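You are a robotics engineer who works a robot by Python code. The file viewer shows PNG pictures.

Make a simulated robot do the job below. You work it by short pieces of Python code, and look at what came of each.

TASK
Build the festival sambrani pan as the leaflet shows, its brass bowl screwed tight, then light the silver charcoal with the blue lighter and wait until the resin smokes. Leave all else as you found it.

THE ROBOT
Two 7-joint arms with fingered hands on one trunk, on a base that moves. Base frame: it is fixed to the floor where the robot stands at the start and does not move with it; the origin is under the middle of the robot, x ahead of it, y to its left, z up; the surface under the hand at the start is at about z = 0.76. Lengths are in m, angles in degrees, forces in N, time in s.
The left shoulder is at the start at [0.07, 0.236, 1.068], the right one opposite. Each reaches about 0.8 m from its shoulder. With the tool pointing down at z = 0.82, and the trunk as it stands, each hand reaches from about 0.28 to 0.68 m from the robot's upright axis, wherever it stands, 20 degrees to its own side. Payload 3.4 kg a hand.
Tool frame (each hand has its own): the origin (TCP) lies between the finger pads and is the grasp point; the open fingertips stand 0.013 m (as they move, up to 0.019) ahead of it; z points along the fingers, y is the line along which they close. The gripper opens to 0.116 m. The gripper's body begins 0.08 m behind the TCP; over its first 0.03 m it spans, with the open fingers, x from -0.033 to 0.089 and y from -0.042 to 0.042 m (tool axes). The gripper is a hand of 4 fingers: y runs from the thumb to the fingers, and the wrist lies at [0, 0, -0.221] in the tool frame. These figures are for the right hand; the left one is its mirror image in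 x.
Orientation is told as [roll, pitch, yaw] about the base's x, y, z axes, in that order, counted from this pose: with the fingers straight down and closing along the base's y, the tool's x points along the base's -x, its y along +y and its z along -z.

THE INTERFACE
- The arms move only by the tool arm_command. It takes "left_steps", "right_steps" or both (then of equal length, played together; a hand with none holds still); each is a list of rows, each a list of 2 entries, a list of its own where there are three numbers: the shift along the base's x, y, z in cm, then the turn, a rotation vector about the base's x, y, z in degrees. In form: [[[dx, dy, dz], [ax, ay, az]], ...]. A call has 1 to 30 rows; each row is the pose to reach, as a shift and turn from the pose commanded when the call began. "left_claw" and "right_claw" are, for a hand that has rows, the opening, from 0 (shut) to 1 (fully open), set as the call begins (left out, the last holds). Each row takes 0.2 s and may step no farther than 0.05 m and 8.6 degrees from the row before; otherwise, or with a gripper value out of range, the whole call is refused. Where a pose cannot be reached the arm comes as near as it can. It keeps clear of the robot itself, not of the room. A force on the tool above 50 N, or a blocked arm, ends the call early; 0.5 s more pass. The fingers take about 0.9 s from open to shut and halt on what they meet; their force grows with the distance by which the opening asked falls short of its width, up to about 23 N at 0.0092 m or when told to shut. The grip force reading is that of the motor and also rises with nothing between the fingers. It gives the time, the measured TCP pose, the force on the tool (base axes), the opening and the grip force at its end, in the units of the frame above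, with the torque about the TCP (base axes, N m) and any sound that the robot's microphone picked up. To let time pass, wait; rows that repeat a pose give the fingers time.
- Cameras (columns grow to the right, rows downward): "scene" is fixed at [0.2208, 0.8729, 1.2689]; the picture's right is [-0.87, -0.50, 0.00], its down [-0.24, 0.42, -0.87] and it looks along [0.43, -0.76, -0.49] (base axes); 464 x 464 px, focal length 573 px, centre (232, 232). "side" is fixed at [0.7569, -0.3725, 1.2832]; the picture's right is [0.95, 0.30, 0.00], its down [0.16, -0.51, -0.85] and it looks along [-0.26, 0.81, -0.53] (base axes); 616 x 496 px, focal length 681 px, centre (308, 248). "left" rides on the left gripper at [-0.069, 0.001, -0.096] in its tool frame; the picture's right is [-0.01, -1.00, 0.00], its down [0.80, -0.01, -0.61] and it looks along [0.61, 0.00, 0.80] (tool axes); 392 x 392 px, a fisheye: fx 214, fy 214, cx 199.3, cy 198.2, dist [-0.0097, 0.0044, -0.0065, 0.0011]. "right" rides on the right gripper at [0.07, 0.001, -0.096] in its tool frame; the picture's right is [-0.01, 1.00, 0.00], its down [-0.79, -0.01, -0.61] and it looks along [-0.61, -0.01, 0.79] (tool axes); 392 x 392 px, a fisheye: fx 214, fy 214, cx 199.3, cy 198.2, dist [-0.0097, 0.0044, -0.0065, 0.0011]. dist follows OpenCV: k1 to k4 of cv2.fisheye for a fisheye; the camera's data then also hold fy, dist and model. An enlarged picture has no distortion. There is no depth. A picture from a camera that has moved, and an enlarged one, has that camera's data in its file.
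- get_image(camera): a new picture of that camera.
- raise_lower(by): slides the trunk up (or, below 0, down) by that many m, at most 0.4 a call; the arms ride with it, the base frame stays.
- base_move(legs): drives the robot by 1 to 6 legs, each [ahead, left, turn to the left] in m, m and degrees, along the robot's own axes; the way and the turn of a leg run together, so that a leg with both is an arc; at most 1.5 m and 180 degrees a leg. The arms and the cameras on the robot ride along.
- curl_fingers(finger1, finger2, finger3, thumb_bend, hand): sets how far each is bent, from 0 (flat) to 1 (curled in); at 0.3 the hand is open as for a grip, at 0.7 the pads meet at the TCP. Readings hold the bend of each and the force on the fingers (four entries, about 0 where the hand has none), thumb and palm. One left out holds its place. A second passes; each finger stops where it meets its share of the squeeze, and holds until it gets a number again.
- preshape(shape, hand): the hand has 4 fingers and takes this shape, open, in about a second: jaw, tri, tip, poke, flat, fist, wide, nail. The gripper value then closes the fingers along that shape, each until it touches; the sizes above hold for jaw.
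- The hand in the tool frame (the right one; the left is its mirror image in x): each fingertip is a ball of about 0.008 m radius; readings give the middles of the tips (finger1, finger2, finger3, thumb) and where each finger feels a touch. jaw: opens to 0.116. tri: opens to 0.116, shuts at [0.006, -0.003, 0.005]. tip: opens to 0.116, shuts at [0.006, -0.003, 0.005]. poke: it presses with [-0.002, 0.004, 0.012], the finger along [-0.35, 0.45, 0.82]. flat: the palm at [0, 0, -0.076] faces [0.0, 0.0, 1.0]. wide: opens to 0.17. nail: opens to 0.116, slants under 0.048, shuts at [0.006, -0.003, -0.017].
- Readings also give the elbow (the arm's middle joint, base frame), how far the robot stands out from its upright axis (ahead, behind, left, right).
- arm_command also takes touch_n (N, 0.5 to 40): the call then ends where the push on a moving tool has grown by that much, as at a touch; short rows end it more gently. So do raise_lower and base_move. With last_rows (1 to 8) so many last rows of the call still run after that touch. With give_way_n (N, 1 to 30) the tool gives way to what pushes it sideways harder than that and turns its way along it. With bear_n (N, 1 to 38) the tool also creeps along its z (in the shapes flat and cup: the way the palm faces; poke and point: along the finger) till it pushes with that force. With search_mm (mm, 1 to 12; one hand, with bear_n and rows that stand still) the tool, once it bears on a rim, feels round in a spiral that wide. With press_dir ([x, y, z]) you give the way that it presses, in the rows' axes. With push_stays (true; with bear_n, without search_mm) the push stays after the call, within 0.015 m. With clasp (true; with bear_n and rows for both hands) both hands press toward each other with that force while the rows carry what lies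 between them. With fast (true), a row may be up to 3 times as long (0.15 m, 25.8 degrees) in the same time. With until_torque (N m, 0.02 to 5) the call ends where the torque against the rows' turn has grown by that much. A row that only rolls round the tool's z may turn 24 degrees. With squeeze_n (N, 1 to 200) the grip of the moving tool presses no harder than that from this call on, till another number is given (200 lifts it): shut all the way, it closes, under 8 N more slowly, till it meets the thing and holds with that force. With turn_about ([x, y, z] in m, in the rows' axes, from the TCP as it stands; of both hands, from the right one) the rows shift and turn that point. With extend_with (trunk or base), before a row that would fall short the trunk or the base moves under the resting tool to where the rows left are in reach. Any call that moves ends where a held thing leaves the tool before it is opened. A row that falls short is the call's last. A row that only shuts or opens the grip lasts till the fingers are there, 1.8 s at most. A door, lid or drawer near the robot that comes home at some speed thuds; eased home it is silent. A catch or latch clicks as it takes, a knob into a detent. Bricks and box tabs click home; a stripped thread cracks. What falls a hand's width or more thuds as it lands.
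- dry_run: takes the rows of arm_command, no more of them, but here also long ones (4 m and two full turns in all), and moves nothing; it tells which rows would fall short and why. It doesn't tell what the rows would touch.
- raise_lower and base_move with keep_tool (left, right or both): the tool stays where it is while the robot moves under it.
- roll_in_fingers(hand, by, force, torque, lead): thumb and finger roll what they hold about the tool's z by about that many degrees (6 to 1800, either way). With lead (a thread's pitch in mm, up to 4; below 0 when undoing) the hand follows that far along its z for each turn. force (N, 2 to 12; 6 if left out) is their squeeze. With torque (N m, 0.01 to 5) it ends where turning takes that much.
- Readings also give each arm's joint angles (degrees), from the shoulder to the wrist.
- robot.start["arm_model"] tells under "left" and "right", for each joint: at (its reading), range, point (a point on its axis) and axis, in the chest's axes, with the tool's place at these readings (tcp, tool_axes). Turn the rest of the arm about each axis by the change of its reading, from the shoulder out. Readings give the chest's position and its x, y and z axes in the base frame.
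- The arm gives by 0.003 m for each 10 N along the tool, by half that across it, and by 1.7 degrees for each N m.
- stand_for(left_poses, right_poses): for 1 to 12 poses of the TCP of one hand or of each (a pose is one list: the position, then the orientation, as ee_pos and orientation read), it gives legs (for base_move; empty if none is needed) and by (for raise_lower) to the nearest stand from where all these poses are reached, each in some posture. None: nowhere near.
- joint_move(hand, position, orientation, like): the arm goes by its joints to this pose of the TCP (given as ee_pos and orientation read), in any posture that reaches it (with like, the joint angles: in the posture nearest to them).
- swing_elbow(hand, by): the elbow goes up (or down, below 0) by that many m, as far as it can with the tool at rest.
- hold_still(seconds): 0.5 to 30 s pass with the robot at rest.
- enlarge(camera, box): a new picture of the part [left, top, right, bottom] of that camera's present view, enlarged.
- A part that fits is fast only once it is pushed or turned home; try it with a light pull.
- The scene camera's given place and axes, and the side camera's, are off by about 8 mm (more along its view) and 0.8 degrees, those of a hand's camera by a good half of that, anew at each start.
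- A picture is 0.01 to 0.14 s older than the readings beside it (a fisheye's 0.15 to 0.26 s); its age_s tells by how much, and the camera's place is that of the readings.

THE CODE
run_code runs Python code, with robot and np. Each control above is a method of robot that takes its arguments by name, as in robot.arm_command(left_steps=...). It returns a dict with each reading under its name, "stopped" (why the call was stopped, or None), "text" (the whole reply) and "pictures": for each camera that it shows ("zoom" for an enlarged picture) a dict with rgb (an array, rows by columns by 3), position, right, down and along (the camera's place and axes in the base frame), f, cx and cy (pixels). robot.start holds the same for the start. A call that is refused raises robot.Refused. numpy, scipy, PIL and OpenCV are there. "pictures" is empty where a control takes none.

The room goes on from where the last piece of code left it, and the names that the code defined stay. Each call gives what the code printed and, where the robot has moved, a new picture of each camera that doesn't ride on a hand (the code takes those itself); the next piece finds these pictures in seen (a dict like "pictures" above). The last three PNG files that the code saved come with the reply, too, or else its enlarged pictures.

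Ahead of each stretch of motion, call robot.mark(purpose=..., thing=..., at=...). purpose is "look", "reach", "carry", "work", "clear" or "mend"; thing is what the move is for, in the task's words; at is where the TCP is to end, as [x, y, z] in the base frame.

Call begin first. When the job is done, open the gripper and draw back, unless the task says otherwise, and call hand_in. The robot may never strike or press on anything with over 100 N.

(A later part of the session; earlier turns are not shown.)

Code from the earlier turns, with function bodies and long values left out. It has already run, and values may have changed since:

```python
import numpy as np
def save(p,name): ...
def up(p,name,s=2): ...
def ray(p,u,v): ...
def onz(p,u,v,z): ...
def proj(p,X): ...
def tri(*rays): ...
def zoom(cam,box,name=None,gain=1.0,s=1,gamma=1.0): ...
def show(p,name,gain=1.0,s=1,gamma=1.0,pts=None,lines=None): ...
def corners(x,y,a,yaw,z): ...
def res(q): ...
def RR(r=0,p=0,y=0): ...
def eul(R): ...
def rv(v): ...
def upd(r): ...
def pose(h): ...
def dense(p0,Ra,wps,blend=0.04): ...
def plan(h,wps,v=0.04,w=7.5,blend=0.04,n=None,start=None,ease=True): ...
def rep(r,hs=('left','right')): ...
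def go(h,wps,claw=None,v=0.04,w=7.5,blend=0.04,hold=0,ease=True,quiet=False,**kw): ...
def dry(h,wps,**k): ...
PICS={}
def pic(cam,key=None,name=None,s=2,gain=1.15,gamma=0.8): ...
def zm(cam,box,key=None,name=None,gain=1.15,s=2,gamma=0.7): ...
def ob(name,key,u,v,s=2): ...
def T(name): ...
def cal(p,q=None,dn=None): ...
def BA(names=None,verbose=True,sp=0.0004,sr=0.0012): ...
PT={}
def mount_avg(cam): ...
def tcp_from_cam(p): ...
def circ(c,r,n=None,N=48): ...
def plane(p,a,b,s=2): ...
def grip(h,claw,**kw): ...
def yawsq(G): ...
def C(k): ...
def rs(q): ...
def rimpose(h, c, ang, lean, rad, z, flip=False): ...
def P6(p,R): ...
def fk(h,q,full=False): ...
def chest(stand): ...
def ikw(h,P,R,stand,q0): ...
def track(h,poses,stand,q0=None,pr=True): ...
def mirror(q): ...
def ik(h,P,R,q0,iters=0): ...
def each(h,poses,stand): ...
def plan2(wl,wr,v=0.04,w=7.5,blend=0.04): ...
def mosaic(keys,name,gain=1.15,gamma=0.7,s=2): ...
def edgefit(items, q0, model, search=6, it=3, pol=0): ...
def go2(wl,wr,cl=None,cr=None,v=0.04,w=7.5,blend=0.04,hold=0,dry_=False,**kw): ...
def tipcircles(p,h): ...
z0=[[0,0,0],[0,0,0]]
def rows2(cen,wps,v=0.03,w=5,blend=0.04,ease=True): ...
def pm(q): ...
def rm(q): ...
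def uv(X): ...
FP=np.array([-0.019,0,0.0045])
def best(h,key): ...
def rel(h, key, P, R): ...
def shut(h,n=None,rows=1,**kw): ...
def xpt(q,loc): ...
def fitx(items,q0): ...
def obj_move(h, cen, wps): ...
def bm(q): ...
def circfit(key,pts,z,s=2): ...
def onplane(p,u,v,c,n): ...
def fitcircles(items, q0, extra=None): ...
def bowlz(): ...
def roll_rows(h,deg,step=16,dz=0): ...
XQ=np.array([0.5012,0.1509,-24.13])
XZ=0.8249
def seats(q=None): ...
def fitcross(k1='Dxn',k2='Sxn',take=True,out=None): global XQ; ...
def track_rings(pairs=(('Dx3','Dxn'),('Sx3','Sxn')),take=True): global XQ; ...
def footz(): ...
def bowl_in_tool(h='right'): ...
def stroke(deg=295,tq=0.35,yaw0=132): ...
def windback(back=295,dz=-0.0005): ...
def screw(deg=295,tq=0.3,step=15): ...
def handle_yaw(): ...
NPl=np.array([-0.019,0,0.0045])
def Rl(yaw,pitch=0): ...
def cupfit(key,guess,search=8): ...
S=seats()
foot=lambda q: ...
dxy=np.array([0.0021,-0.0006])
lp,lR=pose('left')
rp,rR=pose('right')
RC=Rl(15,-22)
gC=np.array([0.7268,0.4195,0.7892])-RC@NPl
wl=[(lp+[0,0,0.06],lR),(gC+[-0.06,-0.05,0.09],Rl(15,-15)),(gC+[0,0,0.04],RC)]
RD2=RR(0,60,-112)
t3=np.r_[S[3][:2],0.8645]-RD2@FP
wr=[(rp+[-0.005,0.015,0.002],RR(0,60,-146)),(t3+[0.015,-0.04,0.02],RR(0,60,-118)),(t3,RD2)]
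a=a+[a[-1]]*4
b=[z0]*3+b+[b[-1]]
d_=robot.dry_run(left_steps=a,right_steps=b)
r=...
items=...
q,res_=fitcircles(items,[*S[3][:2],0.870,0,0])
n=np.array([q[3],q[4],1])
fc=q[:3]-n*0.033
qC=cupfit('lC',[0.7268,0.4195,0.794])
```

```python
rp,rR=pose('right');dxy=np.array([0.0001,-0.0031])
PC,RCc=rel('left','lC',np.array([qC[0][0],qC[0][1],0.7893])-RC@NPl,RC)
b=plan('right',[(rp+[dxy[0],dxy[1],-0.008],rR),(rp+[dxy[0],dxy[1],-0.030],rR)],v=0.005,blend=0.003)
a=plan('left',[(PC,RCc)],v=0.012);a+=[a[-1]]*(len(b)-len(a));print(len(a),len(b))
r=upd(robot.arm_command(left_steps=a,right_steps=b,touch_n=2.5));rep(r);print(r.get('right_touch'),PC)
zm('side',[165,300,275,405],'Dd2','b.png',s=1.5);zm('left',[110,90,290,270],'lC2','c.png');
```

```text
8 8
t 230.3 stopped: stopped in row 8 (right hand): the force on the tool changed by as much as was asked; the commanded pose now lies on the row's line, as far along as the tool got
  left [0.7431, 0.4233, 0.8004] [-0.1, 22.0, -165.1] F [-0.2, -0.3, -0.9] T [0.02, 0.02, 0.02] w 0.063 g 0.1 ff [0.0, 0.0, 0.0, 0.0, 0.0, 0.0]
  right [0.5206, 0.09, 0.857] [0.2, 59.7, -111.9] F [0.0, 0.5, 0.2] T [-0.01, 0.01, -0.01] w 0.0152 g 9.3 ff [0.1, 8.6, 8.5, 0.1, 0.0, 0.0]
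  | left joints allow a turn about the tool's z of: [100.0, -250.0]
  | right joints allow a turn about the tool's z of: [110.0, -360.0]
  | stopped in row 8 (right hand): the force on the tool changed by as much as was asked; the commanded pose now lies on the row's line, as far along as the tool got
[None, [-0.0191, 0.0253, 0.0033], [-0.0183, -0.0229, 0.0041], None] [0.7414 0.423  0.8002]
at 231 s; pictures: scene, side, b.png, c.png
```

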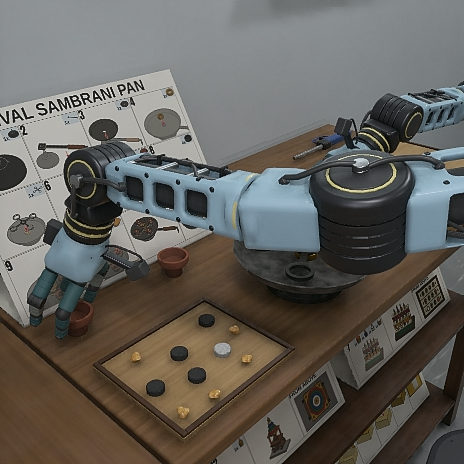

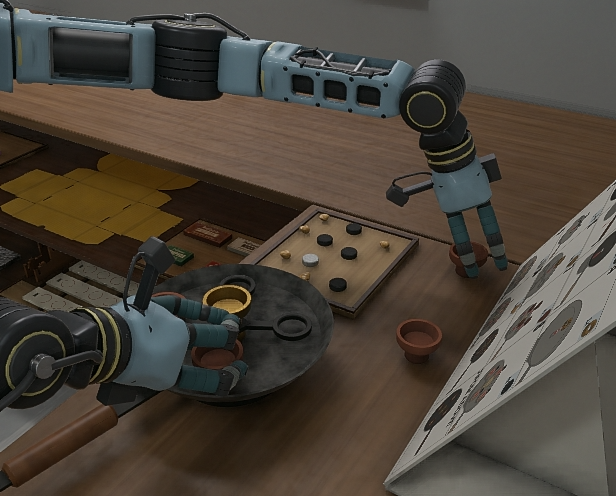

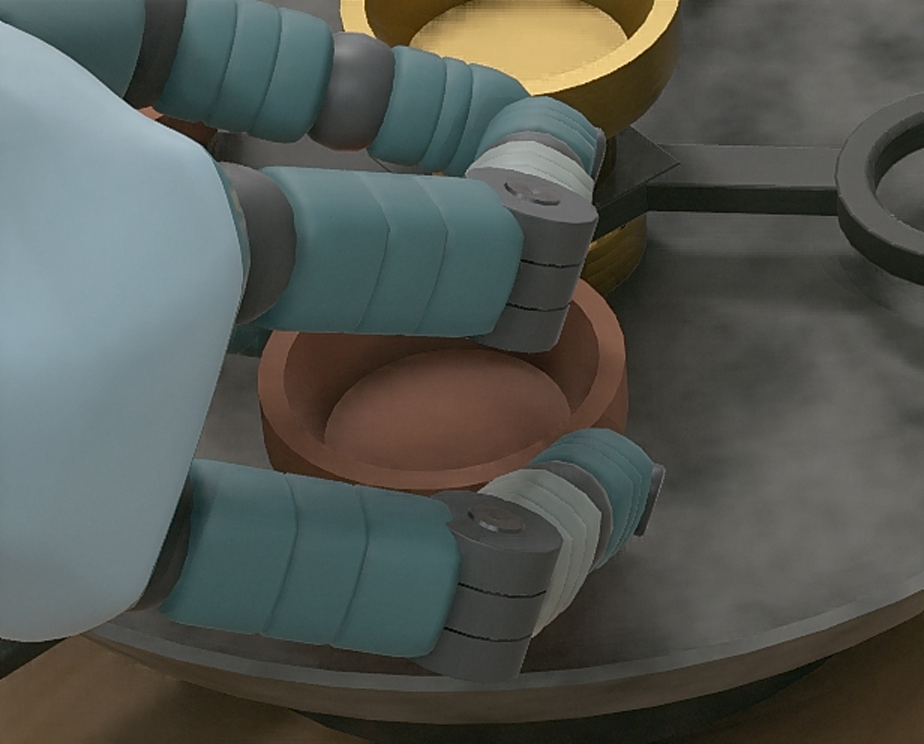

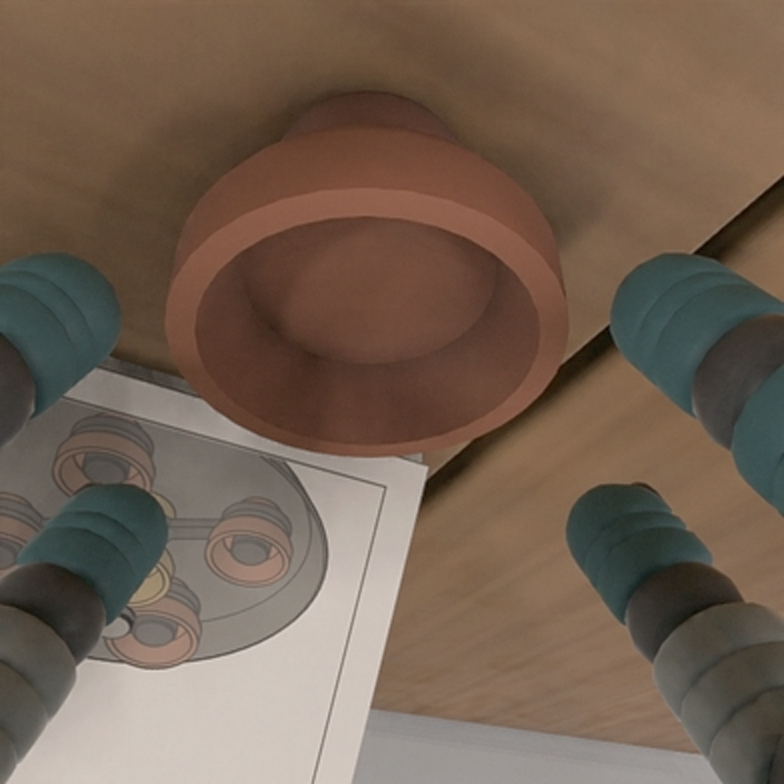

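```python
qC2=cupfit('lC2',qC[0]);tp,tR=tcp_from_cam(PICS['lC2']);off=qC2[0]-[0,0,0.005]-(tp+tR@NPl);print(qC2,off)
r=upd(robot.arm_command(left_steps=[z0],right_steps=[z0],left_claw=0,right_claw=0.54,squeeze_n=10))
k=0
while r['left_gripper_force']<8 and k<3: r=upd(robot.hold_still(seconds=0.5));k+=1
rep(r);print(k,r.get('left_touch'),r['left_fingertips'])
zm('left',[110,90,290,270],'lC3','a.png');zm('side',[165,300,275,405],'Dd2','b.png',s=1.5);
```

```text
(array([0.7286, 0.4195, 0.7947]), 88, 0.16) [0.0004 0.0002 0.0004]
t 236.5 stopped: None
  left [0.7431, 0.4235, 0.8002] [-0.1, 21.8, -165.0] F [-0.1, -0.4, 0.0] T [-0.03, -0.05, 0.01] w 0.0287 g 9.8 ff [9.7, 0.0, 0.1, 0.0, 9.7, 0.0]
  right [0.5207, 0.0902, 0.8569] [0.2, 59.7, -112.0] F [-0.1, -0.7, 1.7] T [-0.04, 0.03, -0.02] w 0.0618 g 0.1 ff [0.1, 0.0, 0.1, 0.0, 0.0, 0.1]
3 [[-0.0191, 0.0245, 0.0042], None, None, [-0.0189, -0.0239, 0.0041]] [[-0.0186, 0.0283, 0.0045], [0.0185, 0.0048, 0.0041], [0.0191, -0.0059, 0.0035], [-0.0179, -0.0297, 0.004]]
at 236 s; pictures: scene, side, a.png, b.png
```

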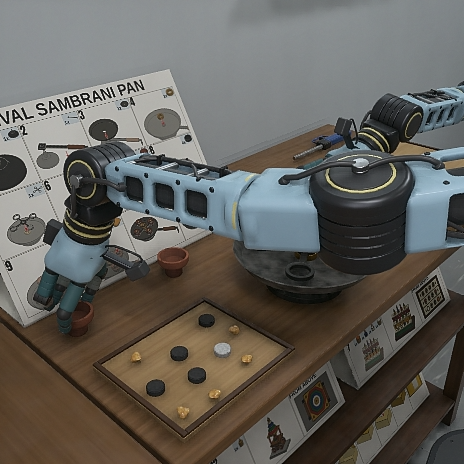

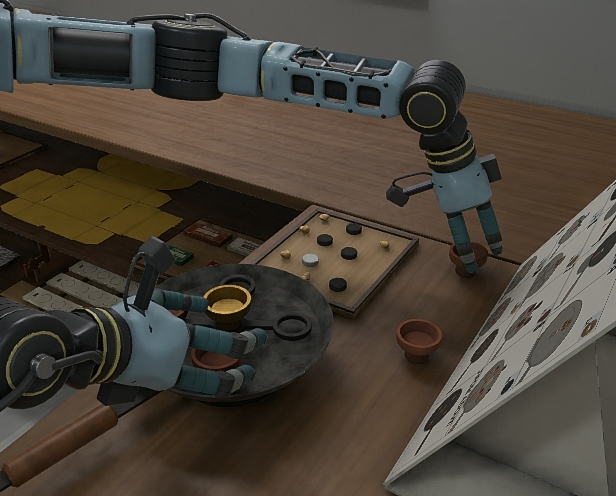

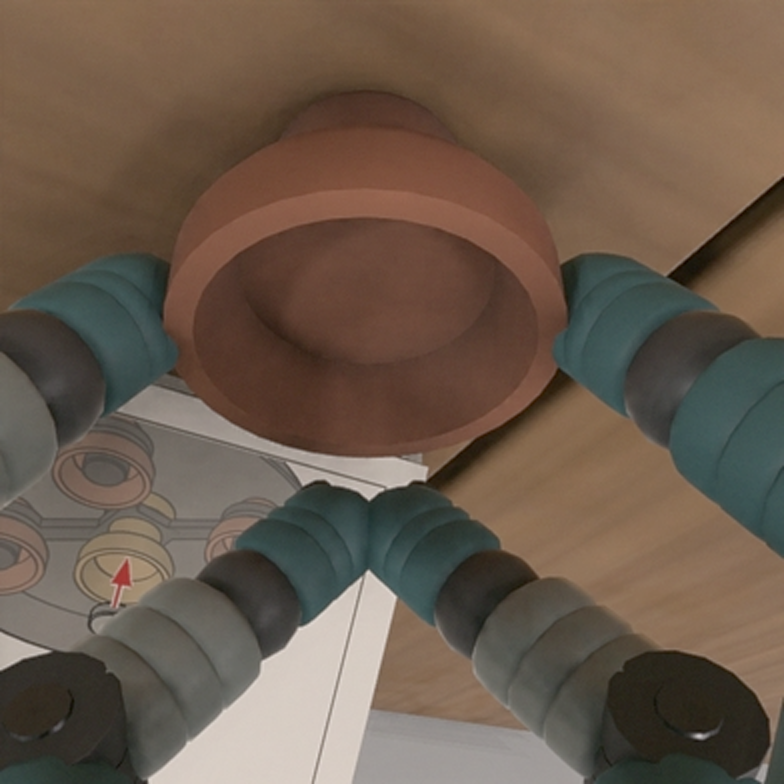

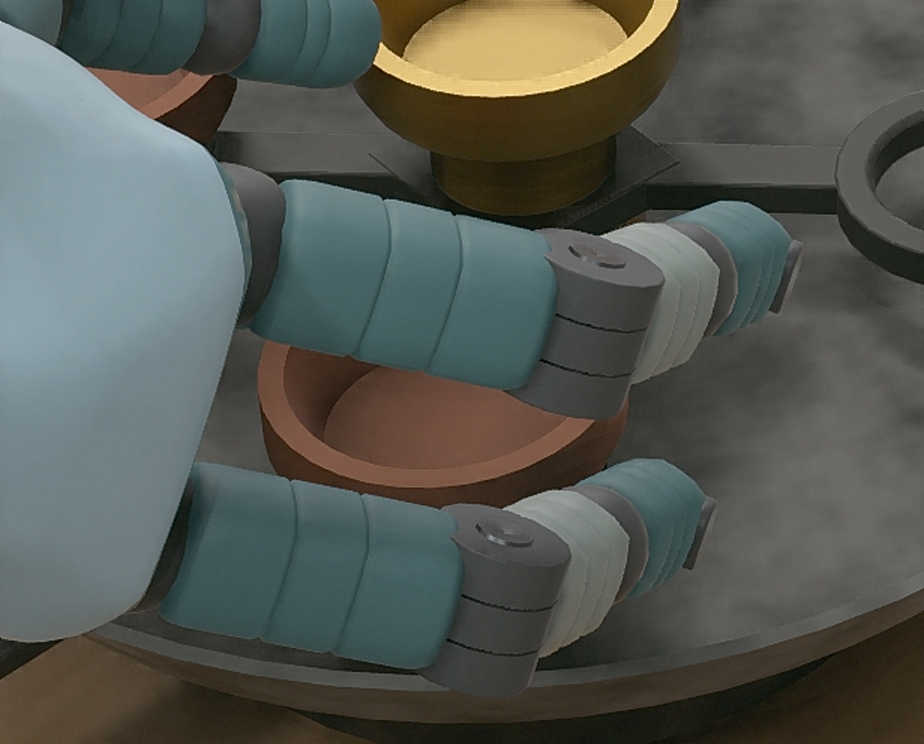

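```python
p=C('rLt')
def lz(u,v,z): return onz(p,u/2,v/2,z)
print('tip',PT['ltip'])
print('head near-rear top corner',tri(ray(p,505/2,522/2),ray(C('Slighter'),572/2,392/2)))
print('head near-front top corner',tri(ray(p,345/2,522/2),ray(C('Slighter'),497/2,422/2)))
print('guard front corner',tri(ray(p,260/2,195/2),ray(C('Slighter'),338/2,385/2)))
print('guard rear corner',tri(ray(p,545/2,190/2),ray(C('Slighter'),470/2,324/2)))
print('butt top',onz(C('Slighter'),750/2,243/2,0.780),onz(C('Slighter'),818/2,265/2,0.780))
for nm,uv_,z in [('guard front root',(283,325),0.771),('guard rear root',(658,337),0.771),('trig front-top outer',(462,226),0.777),('trig rear-top outer',(495,226),0.777),('trig front-top inner',(490,320),0.777),('trig rear inner',(533,320),0.777),('trig front bottom outer',(390,232),0.765),('handle near',(700,480),0.780),('handle far',(700,345),0.780)]:
    print(nm,lz(*uv_,z))
```

```text
tip [ 0.7191 -0.2993  0.7691]
head near-rear top corner (array([ 0.6771, -0.4312,  0.7764]), [0.0014, 0.0014])
head near-front top corner (array([ 0.683 , -0.4071,  0.7772]), [0.0021, 0.0021])
guard front corner (array([ 0.7259, -0.4301,  0.7695]), [0.0018, 0.0018])
guard rear corner (array([ 0.7162, -0.4772,  0.7698]), [0.0018, 0.0018])
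butt top [ 0.6734 -0.5211  0.78  ] [ 0.6564 -0.5148  0.78  ]
guard front root [ 0.7057 -0.4221  0.771 ]
guard rear root [ 0.6912 -0.4798  0.771 ]
trig front-top outer [ 0.7139 -0.4536  0.777 ]
trig rear-top outer [ 0.7127 -0.4587  0.777 ]
trig front-top inner [ 0.7006 -0.4485  0.777 ]
trig rear inner [ 0.6991 -0.455   0.777 ]
trig front bottom outer [ 0.7139 -0.4545  0.765 ]
handle near [ 0.6758 -0.4604  0.78  ]
handle far [ 0.6913 -0.4739  0.78  ]
at 236 s; pictures: none, as the robot has not moved
```

```python
lp,lR=pose('left');rp,rR=pose('right')
S[3][:2]=[0.518,0.0859]
track_rings();S=seats();print(S)
RC2=Rl(75,-22);t1=np.r_[S[1][:2],0.8645]-RC2@NPl
wl=[(lp+[-0.005,-0.003,0.06],lR),(t1+[0.03,0.04,0.03],Rl(65,-22)),(t1,RC2)]
RLi=rv(np.array([np.cos(np.radians(-103.7)),np.sin(np.radians(-103.7)),0])*10)@RR(0,0,-103.7);print(RLi[:,2])
wr=[(rp+[-0.004,-0.01,0.05],rR),(np.array([0.58,-0.20,0.91]),RR(0,30,-108)),(np.array([0.655,-0.485,0.86]),RLi)]
a,b=plan2(wl,wr,v=0.037);a=[z0]*3+a;b=b+[b[-1]]*3
d_=robot.dry_run(left_steps=a,right_steps=b);print(len(a),d_['text'])
```

```text
cross [  0.5001   0.1516 -29.7652] [('Dx3', 0, 0.92), ('Sx3', 1, 0.89)] 0.4
[array([0.5657, 0.1695, 0.8249]), array([0.4822, 0.2172, 0.8249]), array([0.4345, 0.1337, 0.8249]), array([0.5179, 0.086 , 0.8249])]
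[ 0.1687 -0.0411 -0.9848]
22 every row is in reach
left fingertips at the last pose, as now bent (base frame): [[0.509, 0.209, 0.864], [0.495, 0.249, 0.88], [0.485, 0.252, 0.88], [0.453, 0.224, 0.865]]
right fingertips at the last pose, as now bent (base frame): [[0.696, -0.476, 0.862], [0.688, -0.514, 0.862], [0.613, -0.495, 0.848], [0.621, -0.459, 0.849]]
at 236 s; pictures: scene, side, 331_zoom.png, 332_zoom.png
```

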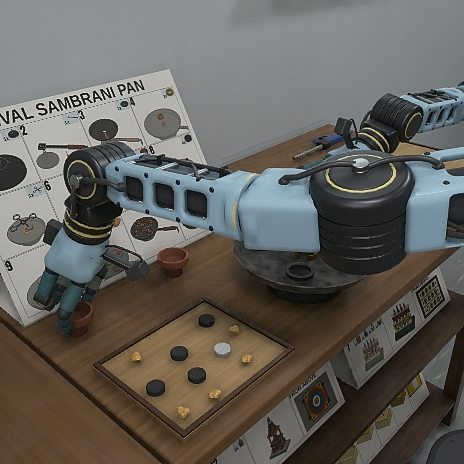

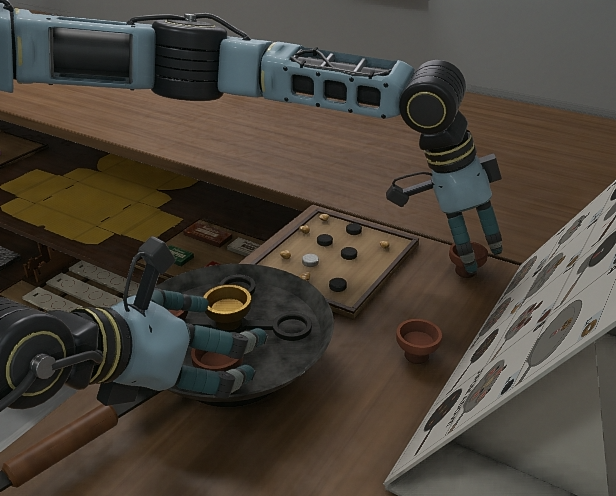

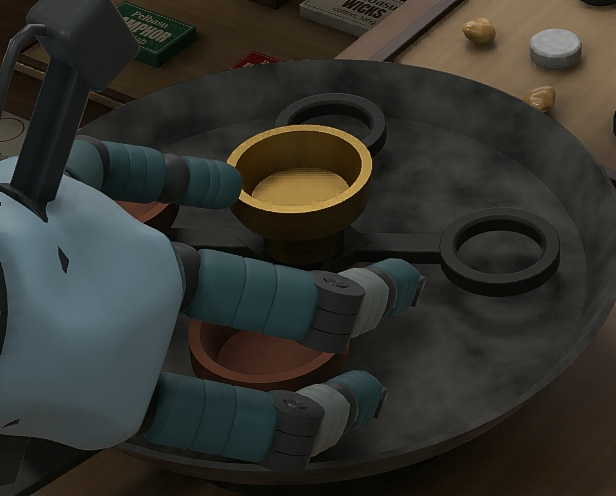

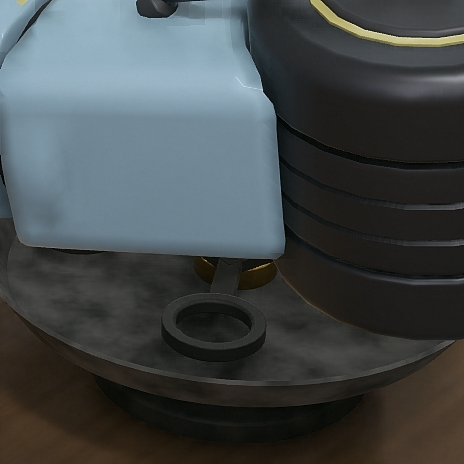

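```python
robot.mark(purpose='carry',thing='clay cup',at=list(map(float,t1-[0,0,0.025])))
r=upd(robot.arm_command(left_steps=a,right_steps=b));rep(r);print(r.get('left_touch'))
zm('left',[110,60,290,240],'lC4','a.png');zm('side',[185,235,285,325],'Dc3','b.png',s=1.5);zm('scene',[255,220,335,300],'Sc3','c.png');
```

```text
t 242.3 stopped: None
  left [0.4862, 0.2313, 0.8773] [-0.1, 22.4, -105.2] F [0.0, -0.1, 0.0] T [-0.03, 0.01, -0.01] w 0.0283 g 10.4 ff [9.4, 0.0, 0.1, 0.0, 9.4, 0.0]
  right [0.6531, -0.4872, 0.8601] [9.7, 0.6, -103.5] F [-0.2, 0.2, 0.4] T [0.01, 0.01, 0.0] w 0.0624 g 0.1 ff [0.0, 0.1, 0.1, 0.0, 0.0, 0.0]
  | left joints allow a turn about the tool's z of: [220.0, -120.0]
  | right joints allow a turn about the tool's z of: [160.0, -180.0]
[[-0.0187, 0.0241, 0.0059], None, None, [-0.019, -0.024, 0.0035]]
at 242 s; pictures: scene, side, a.png, b.png, c.png
```

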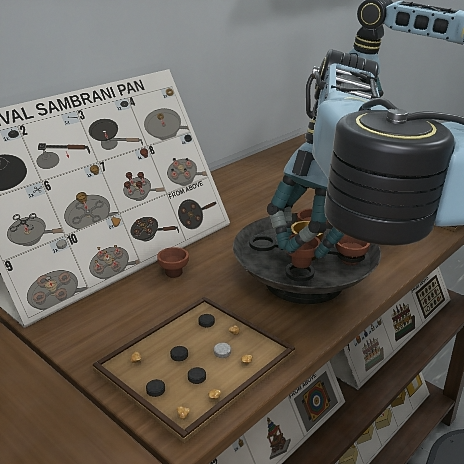

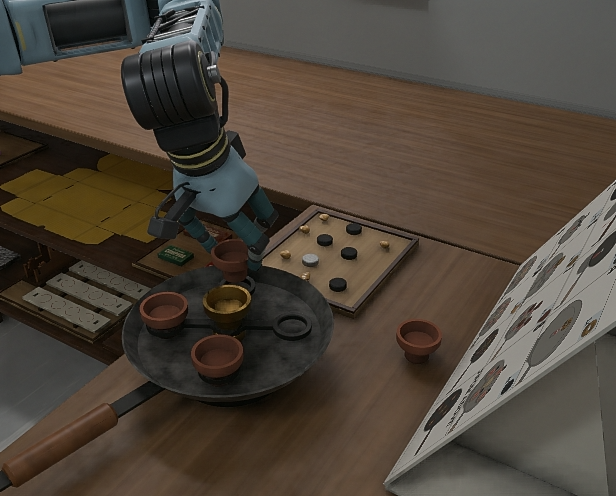

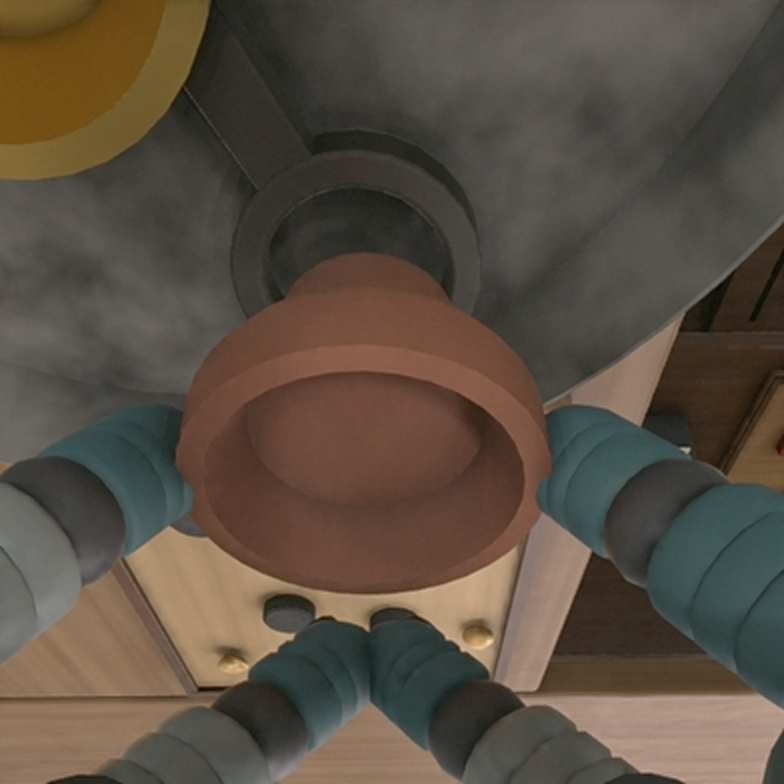

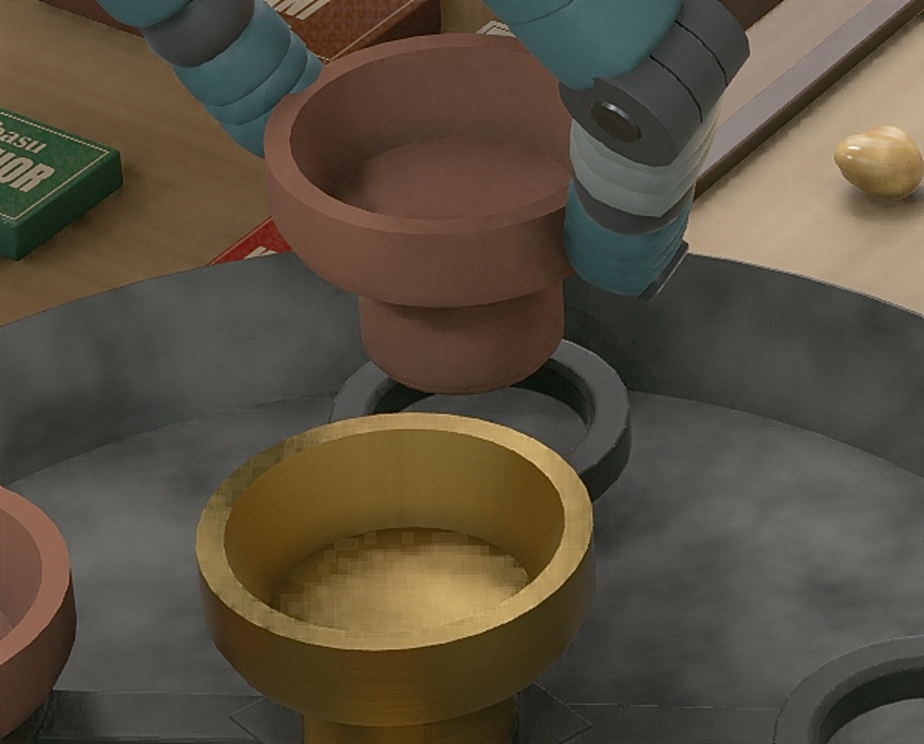

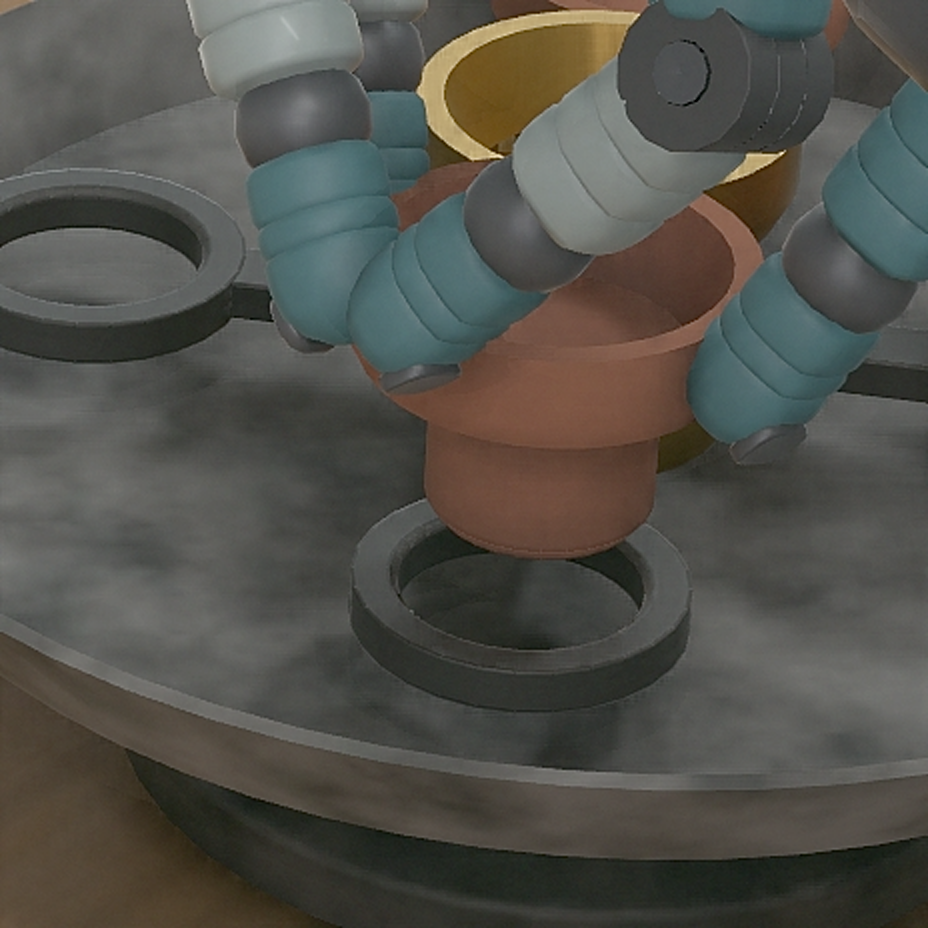

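```python
items=[('Dc3',1.5,(0,0.0249),[(264,140),(320,68),(450,34),(420,233),(320,212),(540,216)],1),('Dc3',1.5,(0,0.0214),[(291,145),(450,47),(420,219),(330,198)],1),
('Dc3',1.5,(0.033,0.0133),[(365,352),(410,388),(460,394),(530,376),(561,340)],1),
('Sc3',2,(0,0.0249),[(763,270),(690,346),(580,361),(500,354),(720,205)],1),('Sc3',2,(0.033,0.0133),[(430,505),(480,548),(540,559),(610,547),(650,515)],1)]
q,res_=fitcircles(items,[*S[1][:2],0.870,0,0]);print(q,res_)
n=np.array([q[3],q[4],1]);fc=q[:3]-n*0.033
rg=circfit('Sc3',[(350,580),(691,590),(520,670),(400,645),(640,650),(410,503)],XZ);print('foot',fc,'ring',rg,S[1])
dxy=(rg[:2]+S[1][:2])/2-fc[:2];print(dxy)
if np.linalg.norm(dxy)<0.005:
    lp,lR=pose('left');dz=0.8438-q[2]
    r=go('left',[(lp+[dxy[0],dxy[1],-0.008],lR),(lp+[dxy[0],dxy[1],dz-0.003],lR)],v=0.005,blend=0.003,touch_n=2.5);print(r.get('left_touch'),'went',pose('left')[0]-lp,dz)
    zm('scene',[255,220,335,300],'Sc4','c.png');
```

```text
[ 0.4806  0.2172  0.871   0.0133 -0.0097] [ 0.11  0.19  0.13 -0.95 -0.25 -0.95 -0.    0.27 -0.67  0.1   0.53  1.17
  1.21  1.08  0.56 -0.1  -0.19 -1.04 -1.16  0.61  0.53  1.31  1.22  0.47
  0.25]
foot [0.4802 0.2175 0.838 ] ring [0.4829 0.2167 0.021 ] [0.4822 0.2172 0.8249]
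[ 0.0024 -0.0006]
t 244.7 stopped: stopped in row 8 (left hand): the force on the tool changed by as much as was asked; the commanded pose now lies on the row's line, as far along as the tool got
  left [0.488, 0.2315, 0.8495] [0.0, 22.4, -105.2] F [0.3, 1.3, 2.2] T [-0.03, 0.0, 0.04] w 0.0283 g 10.2 ff [9.8, 0.0, 0.1, 0.1, 9.6, 0.0]
  | left joints allow a turn about the tool's z of: [220.0, -120.0]
  | stopped in row 8 (left hand): the force on the tool changed by as much as was asked; the commanded pose now lies on the row's line, as far along as the tool got
[[-0.0187, 0.0243, 0.0046], None, None, [-0.0187, -0.024, 0.0034]] went [ 0.0018  0.0002 -0.0278] -0.027249868123875975
at 245 s; pictures: scene, side, c.png
```

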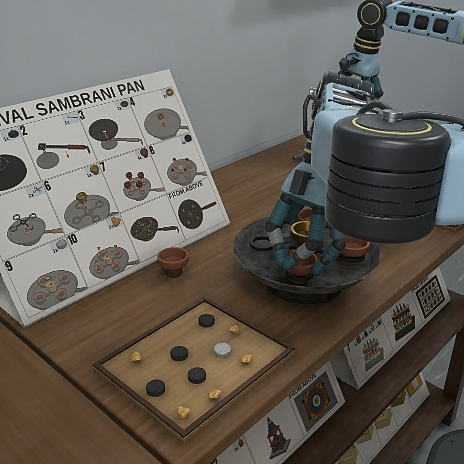

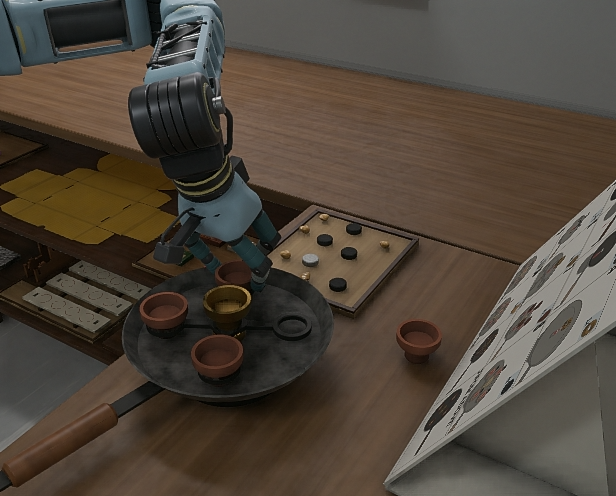

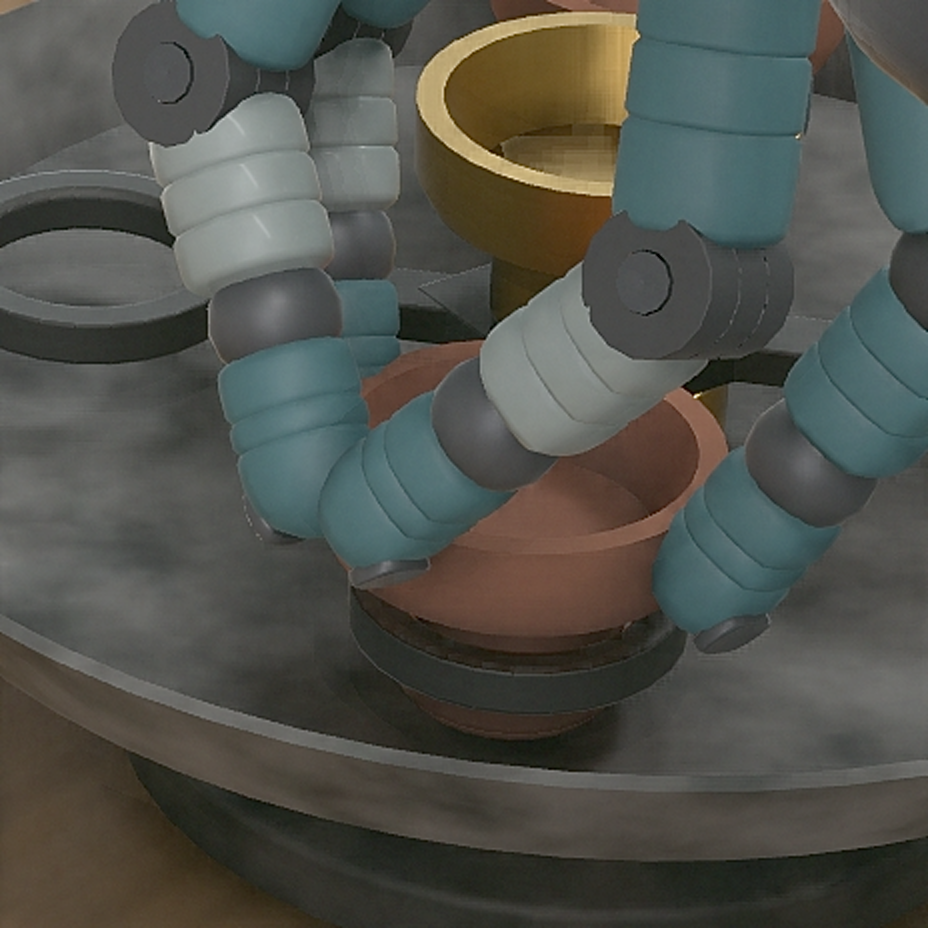

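```python
lp,lR=pose('left')
robot.mark(purpose='clear',thing='clay cup',at=list(map(float,lp+[0,0,0.05])))
r=grip('left',0.54)
RA=Rl(-3);gA=np.array([0.6940,0.2305,0.7937])
robot.mark(purpose='reach',thing='clay cup',at=list(map(float,gA)))
r=go('left',[(lp+[0,0,0.05],lR),(gA+[-0.03,0,0.085],Rl(5,-3)),(gA+[0,0,0.04],RA)],claw=0.5,v=0.035,w=8,hold=1)
zm('left',[130,90,260,220],'lA');qA=cupfit('lA',[0.694,0.2305,0.794]);print(qA)
show(C('lA'),'a.png',1.15,2,0.7,lines=bm([*qA[0],0.0249,0.0214]))
if qA[1]>60 and qA[2]<0.4:
    PA,RAc=rel('left','lA',np.array([qA[0][0]+0.0003,qA[0][1],0.7937]),RA)
    r=go('left',[(PA,RAc)],v=0.014,hold=1)
    r=shut('left',10)
    zm('left',[110,90,290,270],'lA2','b.png')
```

```text
t 246.0 stopped: None
  left [0.4885, 0.2318, 0.8496] [-0.1, 22.4, -105.2] F [0.4, 0.1, 0.0] T [0.01, 0.0, 0.01] w 0.0621 g 0.0 ff [0.0, 0.1, 0.0, 0.1, 0.1, 0.0]
  | left joints allow a turn about the tool's z of: [220.0, -120.0]
  tips [[-0.0195, 0.0402, 0.0032], [0.0189, 0.0391, 0.0047], [0.0184, -0.039, 0.0056], [-0.0189, -0.0386, 0.0042]]
t 250.0 stopped: None
  left [0.6937, 0.2294, 0.8333] [-0.2, -0.2, 176.9] F [0.5, -0.6, -0.2] T [0.02, 0.0, 0.0] w 0.0574 g 0.0 ff [0.0, 0.1, 0.0, 0.1, 0.1, 0.0]
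  | left joints allow a turn about the tool's z of: [90.0, -240.0]
(array([0.6947, 0.2303, 0.795 ]), 89, 0.19)
t 251.6 stopped: None
  left [0.6932, 0.2299, 0.7947] [0.2, -0.1, 176.9] F [-0.1, 0.4, 0.4] T [-0.02, 0.01, -0.01] w 0.0574 g 0.1 ff [0.1, 0.0, 0.0, 0.0, 0.0, 0.0]
  | left joints allow a turn about the tool's z of: [90.0, -240.0]
t 255.3 stopped: None
  left [0.6929, 0.2324, 0.7942] [0.2, -0.1, 176.9] F [0.1, 0.1, 0.6] T [-0.01, -0.01, -0.02] w 0.0326 g 7.2 ff [6.3, 5.6, 7.1, 0.1, 4.7, 0.0]
  tips [[-0.0196, 0.0228, 0.0039], [0.02, 0.0242, 0.0042], [0.0191, -0.025, 0.0051], [-0.0201, -0.0232, 0.0043]] touch [[-0.0159, 0.0178, 0.0038], [0.014, 0.0204, 0.0044], [0.0163, -0.0201, 0.0052], [-0.015, -0.0189, 0.0047]] waits 4
at 255 s; pictures: scene, side, a.png, b.png
```

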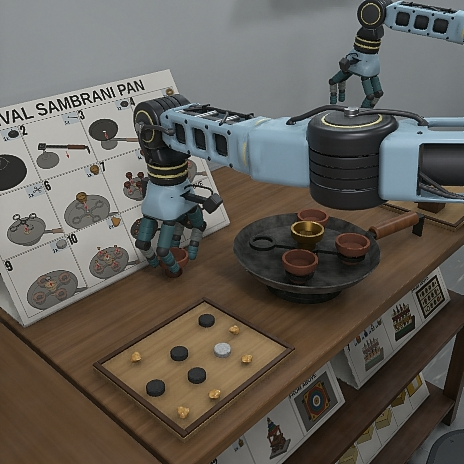

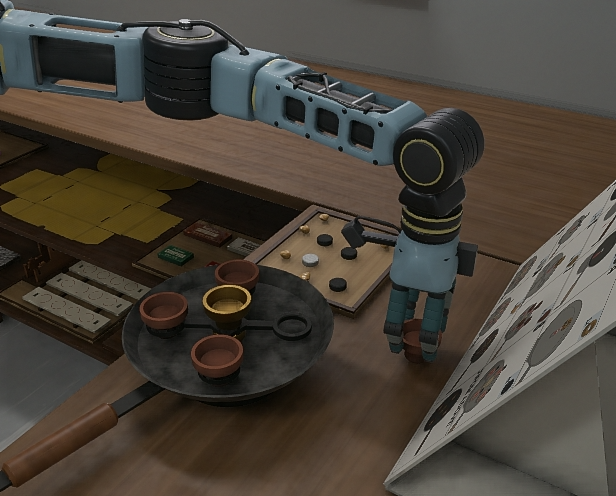

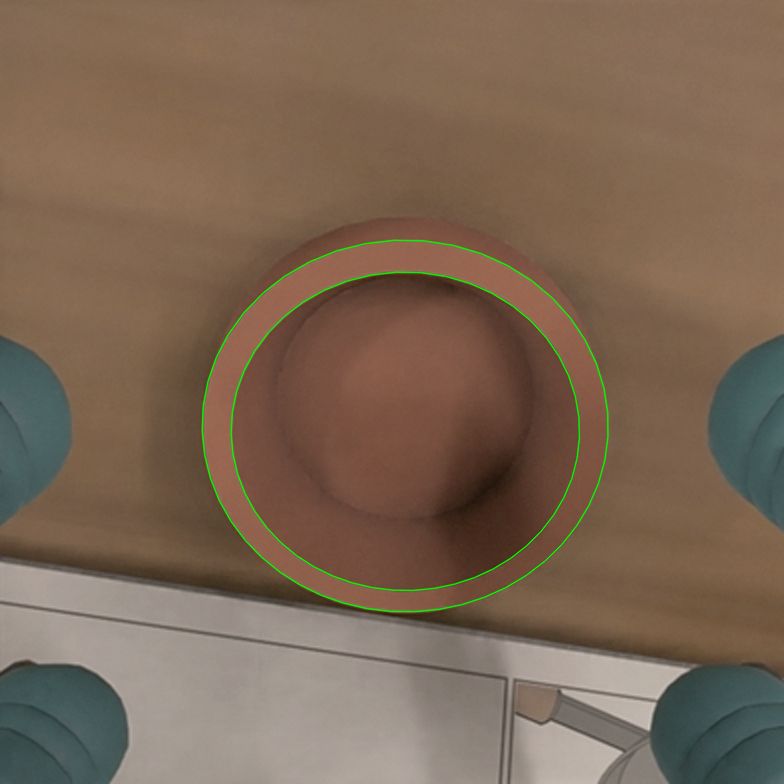

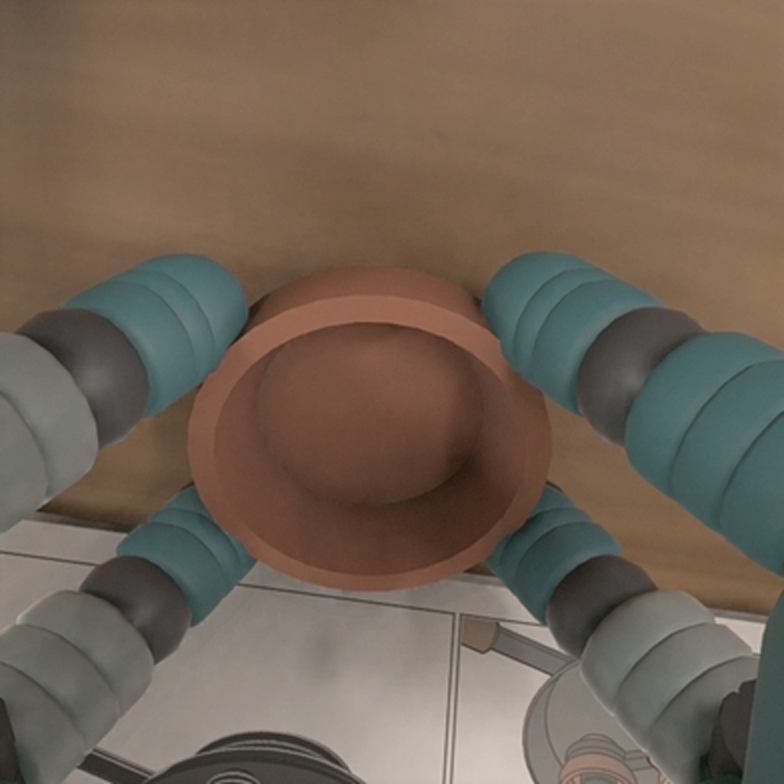

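```python
lp,lR=pose('left');t0=np.r_[S[0][:2],0.8685];R0c=Rl(15)
robot.mark(purpose='carry',thing='clay cup',at=[float(t0[0]),float(t0[1]),0.844])
r=go('left',[(lp+[-0.005,-0.002,0.09],lR),(t0+[0.01,0.005,0.02],R0c),(t0,R0c)],v=0.03,blend=0.03,hold=1)
zm('left',[110,60,290,240],'lA3','a.png');zm('side',[245,260,345,355],'Dc5','b.png',s=1.5);zm('scene',[225,190,305,270],'Sc5','c.png');
```

```text
t 258.6 stopped: None
  left [0.5657, 0.1685, 0.8687] [-0.1, 0.0, -165.0] F [0.1, -0.2, -0.4] T [-0.01, 0.01, -0.03] w 0.0326 g 10.1 ff [9.6, 8.3, 10.4, 0.0, 7.2, 0.0]
  | left joints allow a turn about the tool's z of: [150.0, -190.0]
at 259 s; pictures: scene, side, a.png, b.png, c.png
```

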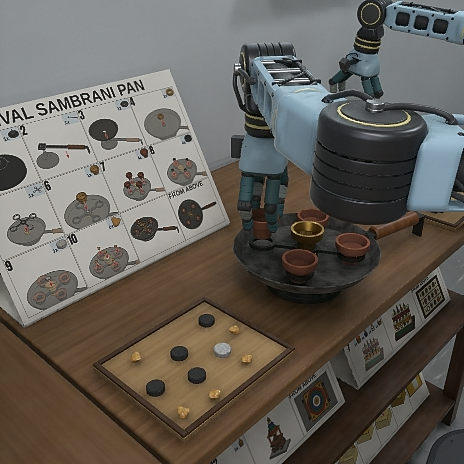

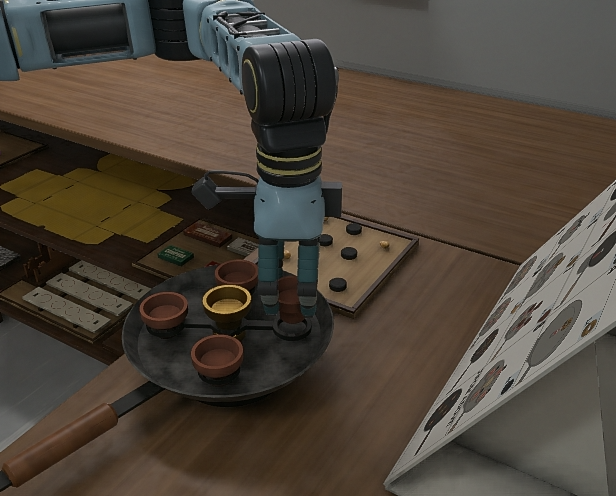

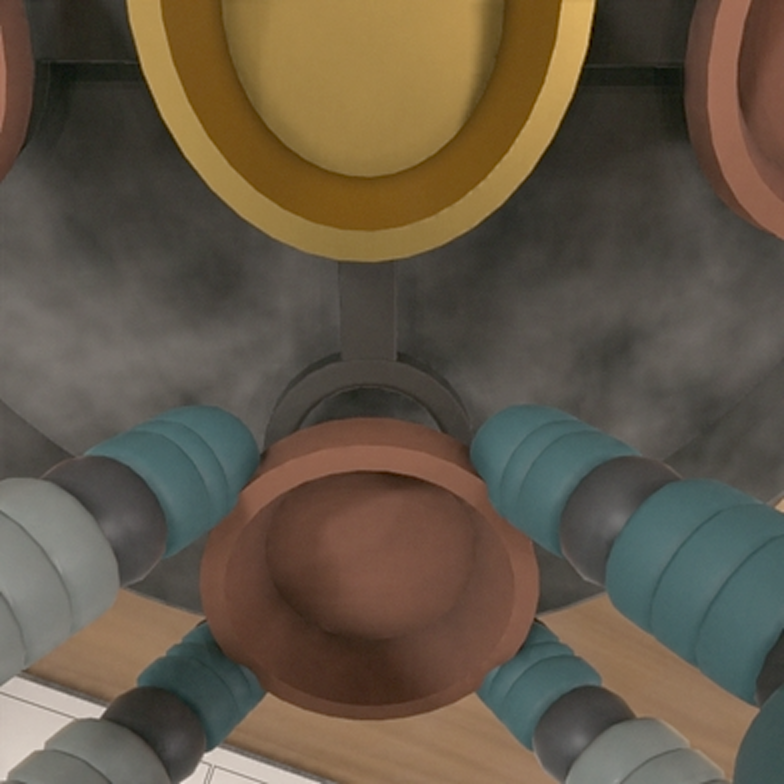

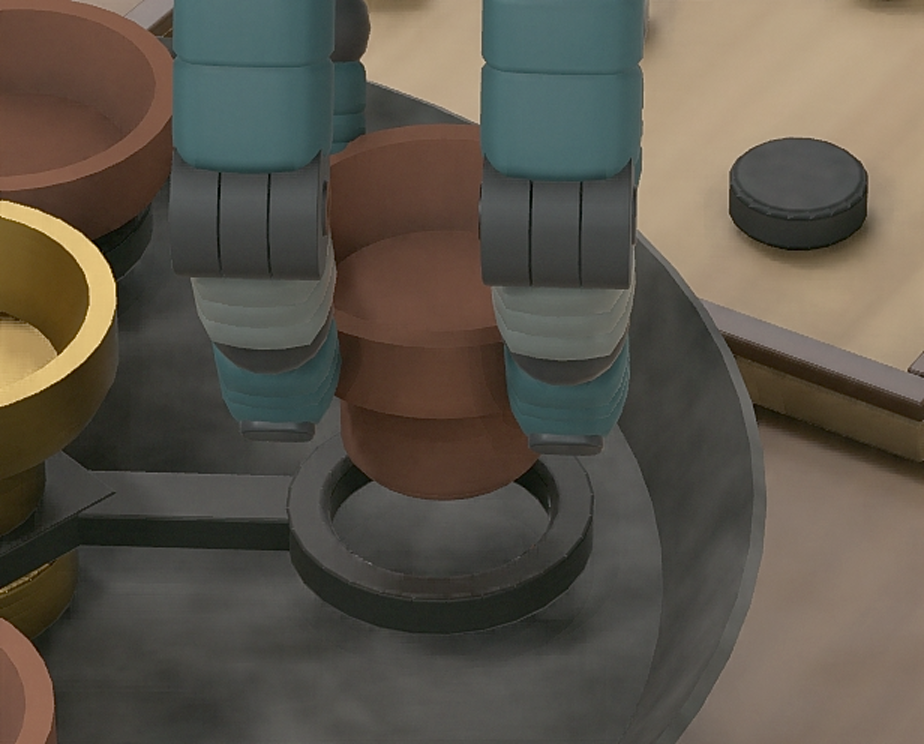

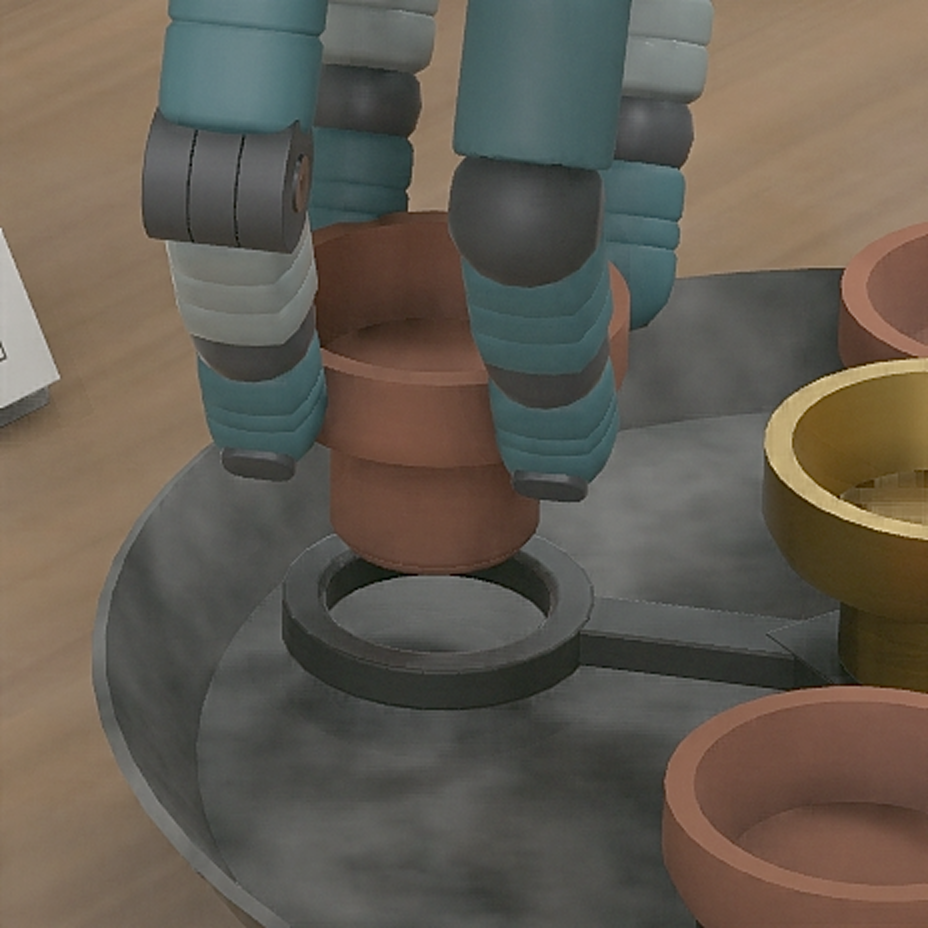

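```python
items=[('Dc5',1.5,(0,0.0249),[(345,333),(420,348),(490,344),(360,140),(450,125)],1),('Dc5',1.5,(0.033,0.0137),[(350,458),(390,488),(445,499),(500,488),(535,462)],1),
('Sc5',2,(0,0.0249),[(335,368),(420,385),(480,384),(420,211),(628,295)],1),('Sc5',2,(0.033,0.0137),[(338,538),(380,565),(435,575),(490,567),(532,535)],1)]
q,res_=fitcircles(items,[*S[0][:2],0.870,0,0]);print(q,res_)
n=np.array([q[3],q[4],1]);fc=q[:3]-n*0.033
rg=circfit('Sc5',[(283,592),(594,600),(440,670),(330,648),(550,650)],XZ);rg2=circfit('Dc5',[(287,510),(594,505),(440,600),(335,573),(550,572)],XZ,1.5);print('foot',fc,'ring',rg,rg2,S[0])
dxy=(rg[:2]+rg2[:2])/2-fc[:2];print(dxy)
if np.linalg.norm(dxy)<0.005:
    lp,lR=pose('left');dz=0.8438-q[2]
    r=go('left',[(lp+[dxy[0],dxy[1],-0.008],lR),(lp+[dxy[0],dxy[1],dz-0.003],lR)],v=0.005,blend=0.003,touch_n=2.5);print(r.get('left_touch'),'went',pose('left')[0]-lp,dz)
    zm('scene',[225,190,305,270],'Sc6','c.png')
zm('scene',[120,295,270,430],'Stray','a.png');zm('side',[265,200,405,310],'Dtray','b.png',s=1.5);
```

```text
[ 0.5665  0.1696  0.8695 -0.0026 -0.0076] [-0.42 -0.35 -0.41 -0.42  0.07  0.38  0.29  0.5   0.24 -0.23 -0.65 -0.55
 -0.83  1.01 -0.21  0.2   0.89  1.4   0.93 -0.1 ]
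foot [0.5666 0.1699 0.8365] ring [0.5662 0.1687 0.0209] [0.5658 0.1693 0.0209] [0.5657 0.1695 0.8249]
[-0.0006 -0.0009]
t 260.9 stopped: stopped in row 8 (left hand): the force on the tool changed by as much as was asked; the commanded pose now lies on the row's line, as far along as the tool got
  left [0.5674, 0.1675, 0.8426] [-0.1, 0.0, -165.0] F [-0.9, 0.0, -0.5] T [-0.02, -0.05, 0.01] w 0.0326 g 9.7 ff [10.0, 8.6, 10.7, 0.0, 7.5, 0.0]
  | left joints allow a turn about the tool's z of: [150.0, -190.0]
  | stopped in row 8 (left hand): the force on the tool changed by as much as was asked; the commanded pose now lies on the row's line, as far along as the tool got
[[-0.0156, 0.0179, 0.004], [0.0148, 0.0199, 0.0041], [0.0163, -0.0212, 0.0036], [-0.0146, -0.0183, 0.0044]] went [ 0.0017 -0.001  -0.0261] -0.025667089949373167
at 261 s; pictures: scene, side, c.png, a.png, b.png
```

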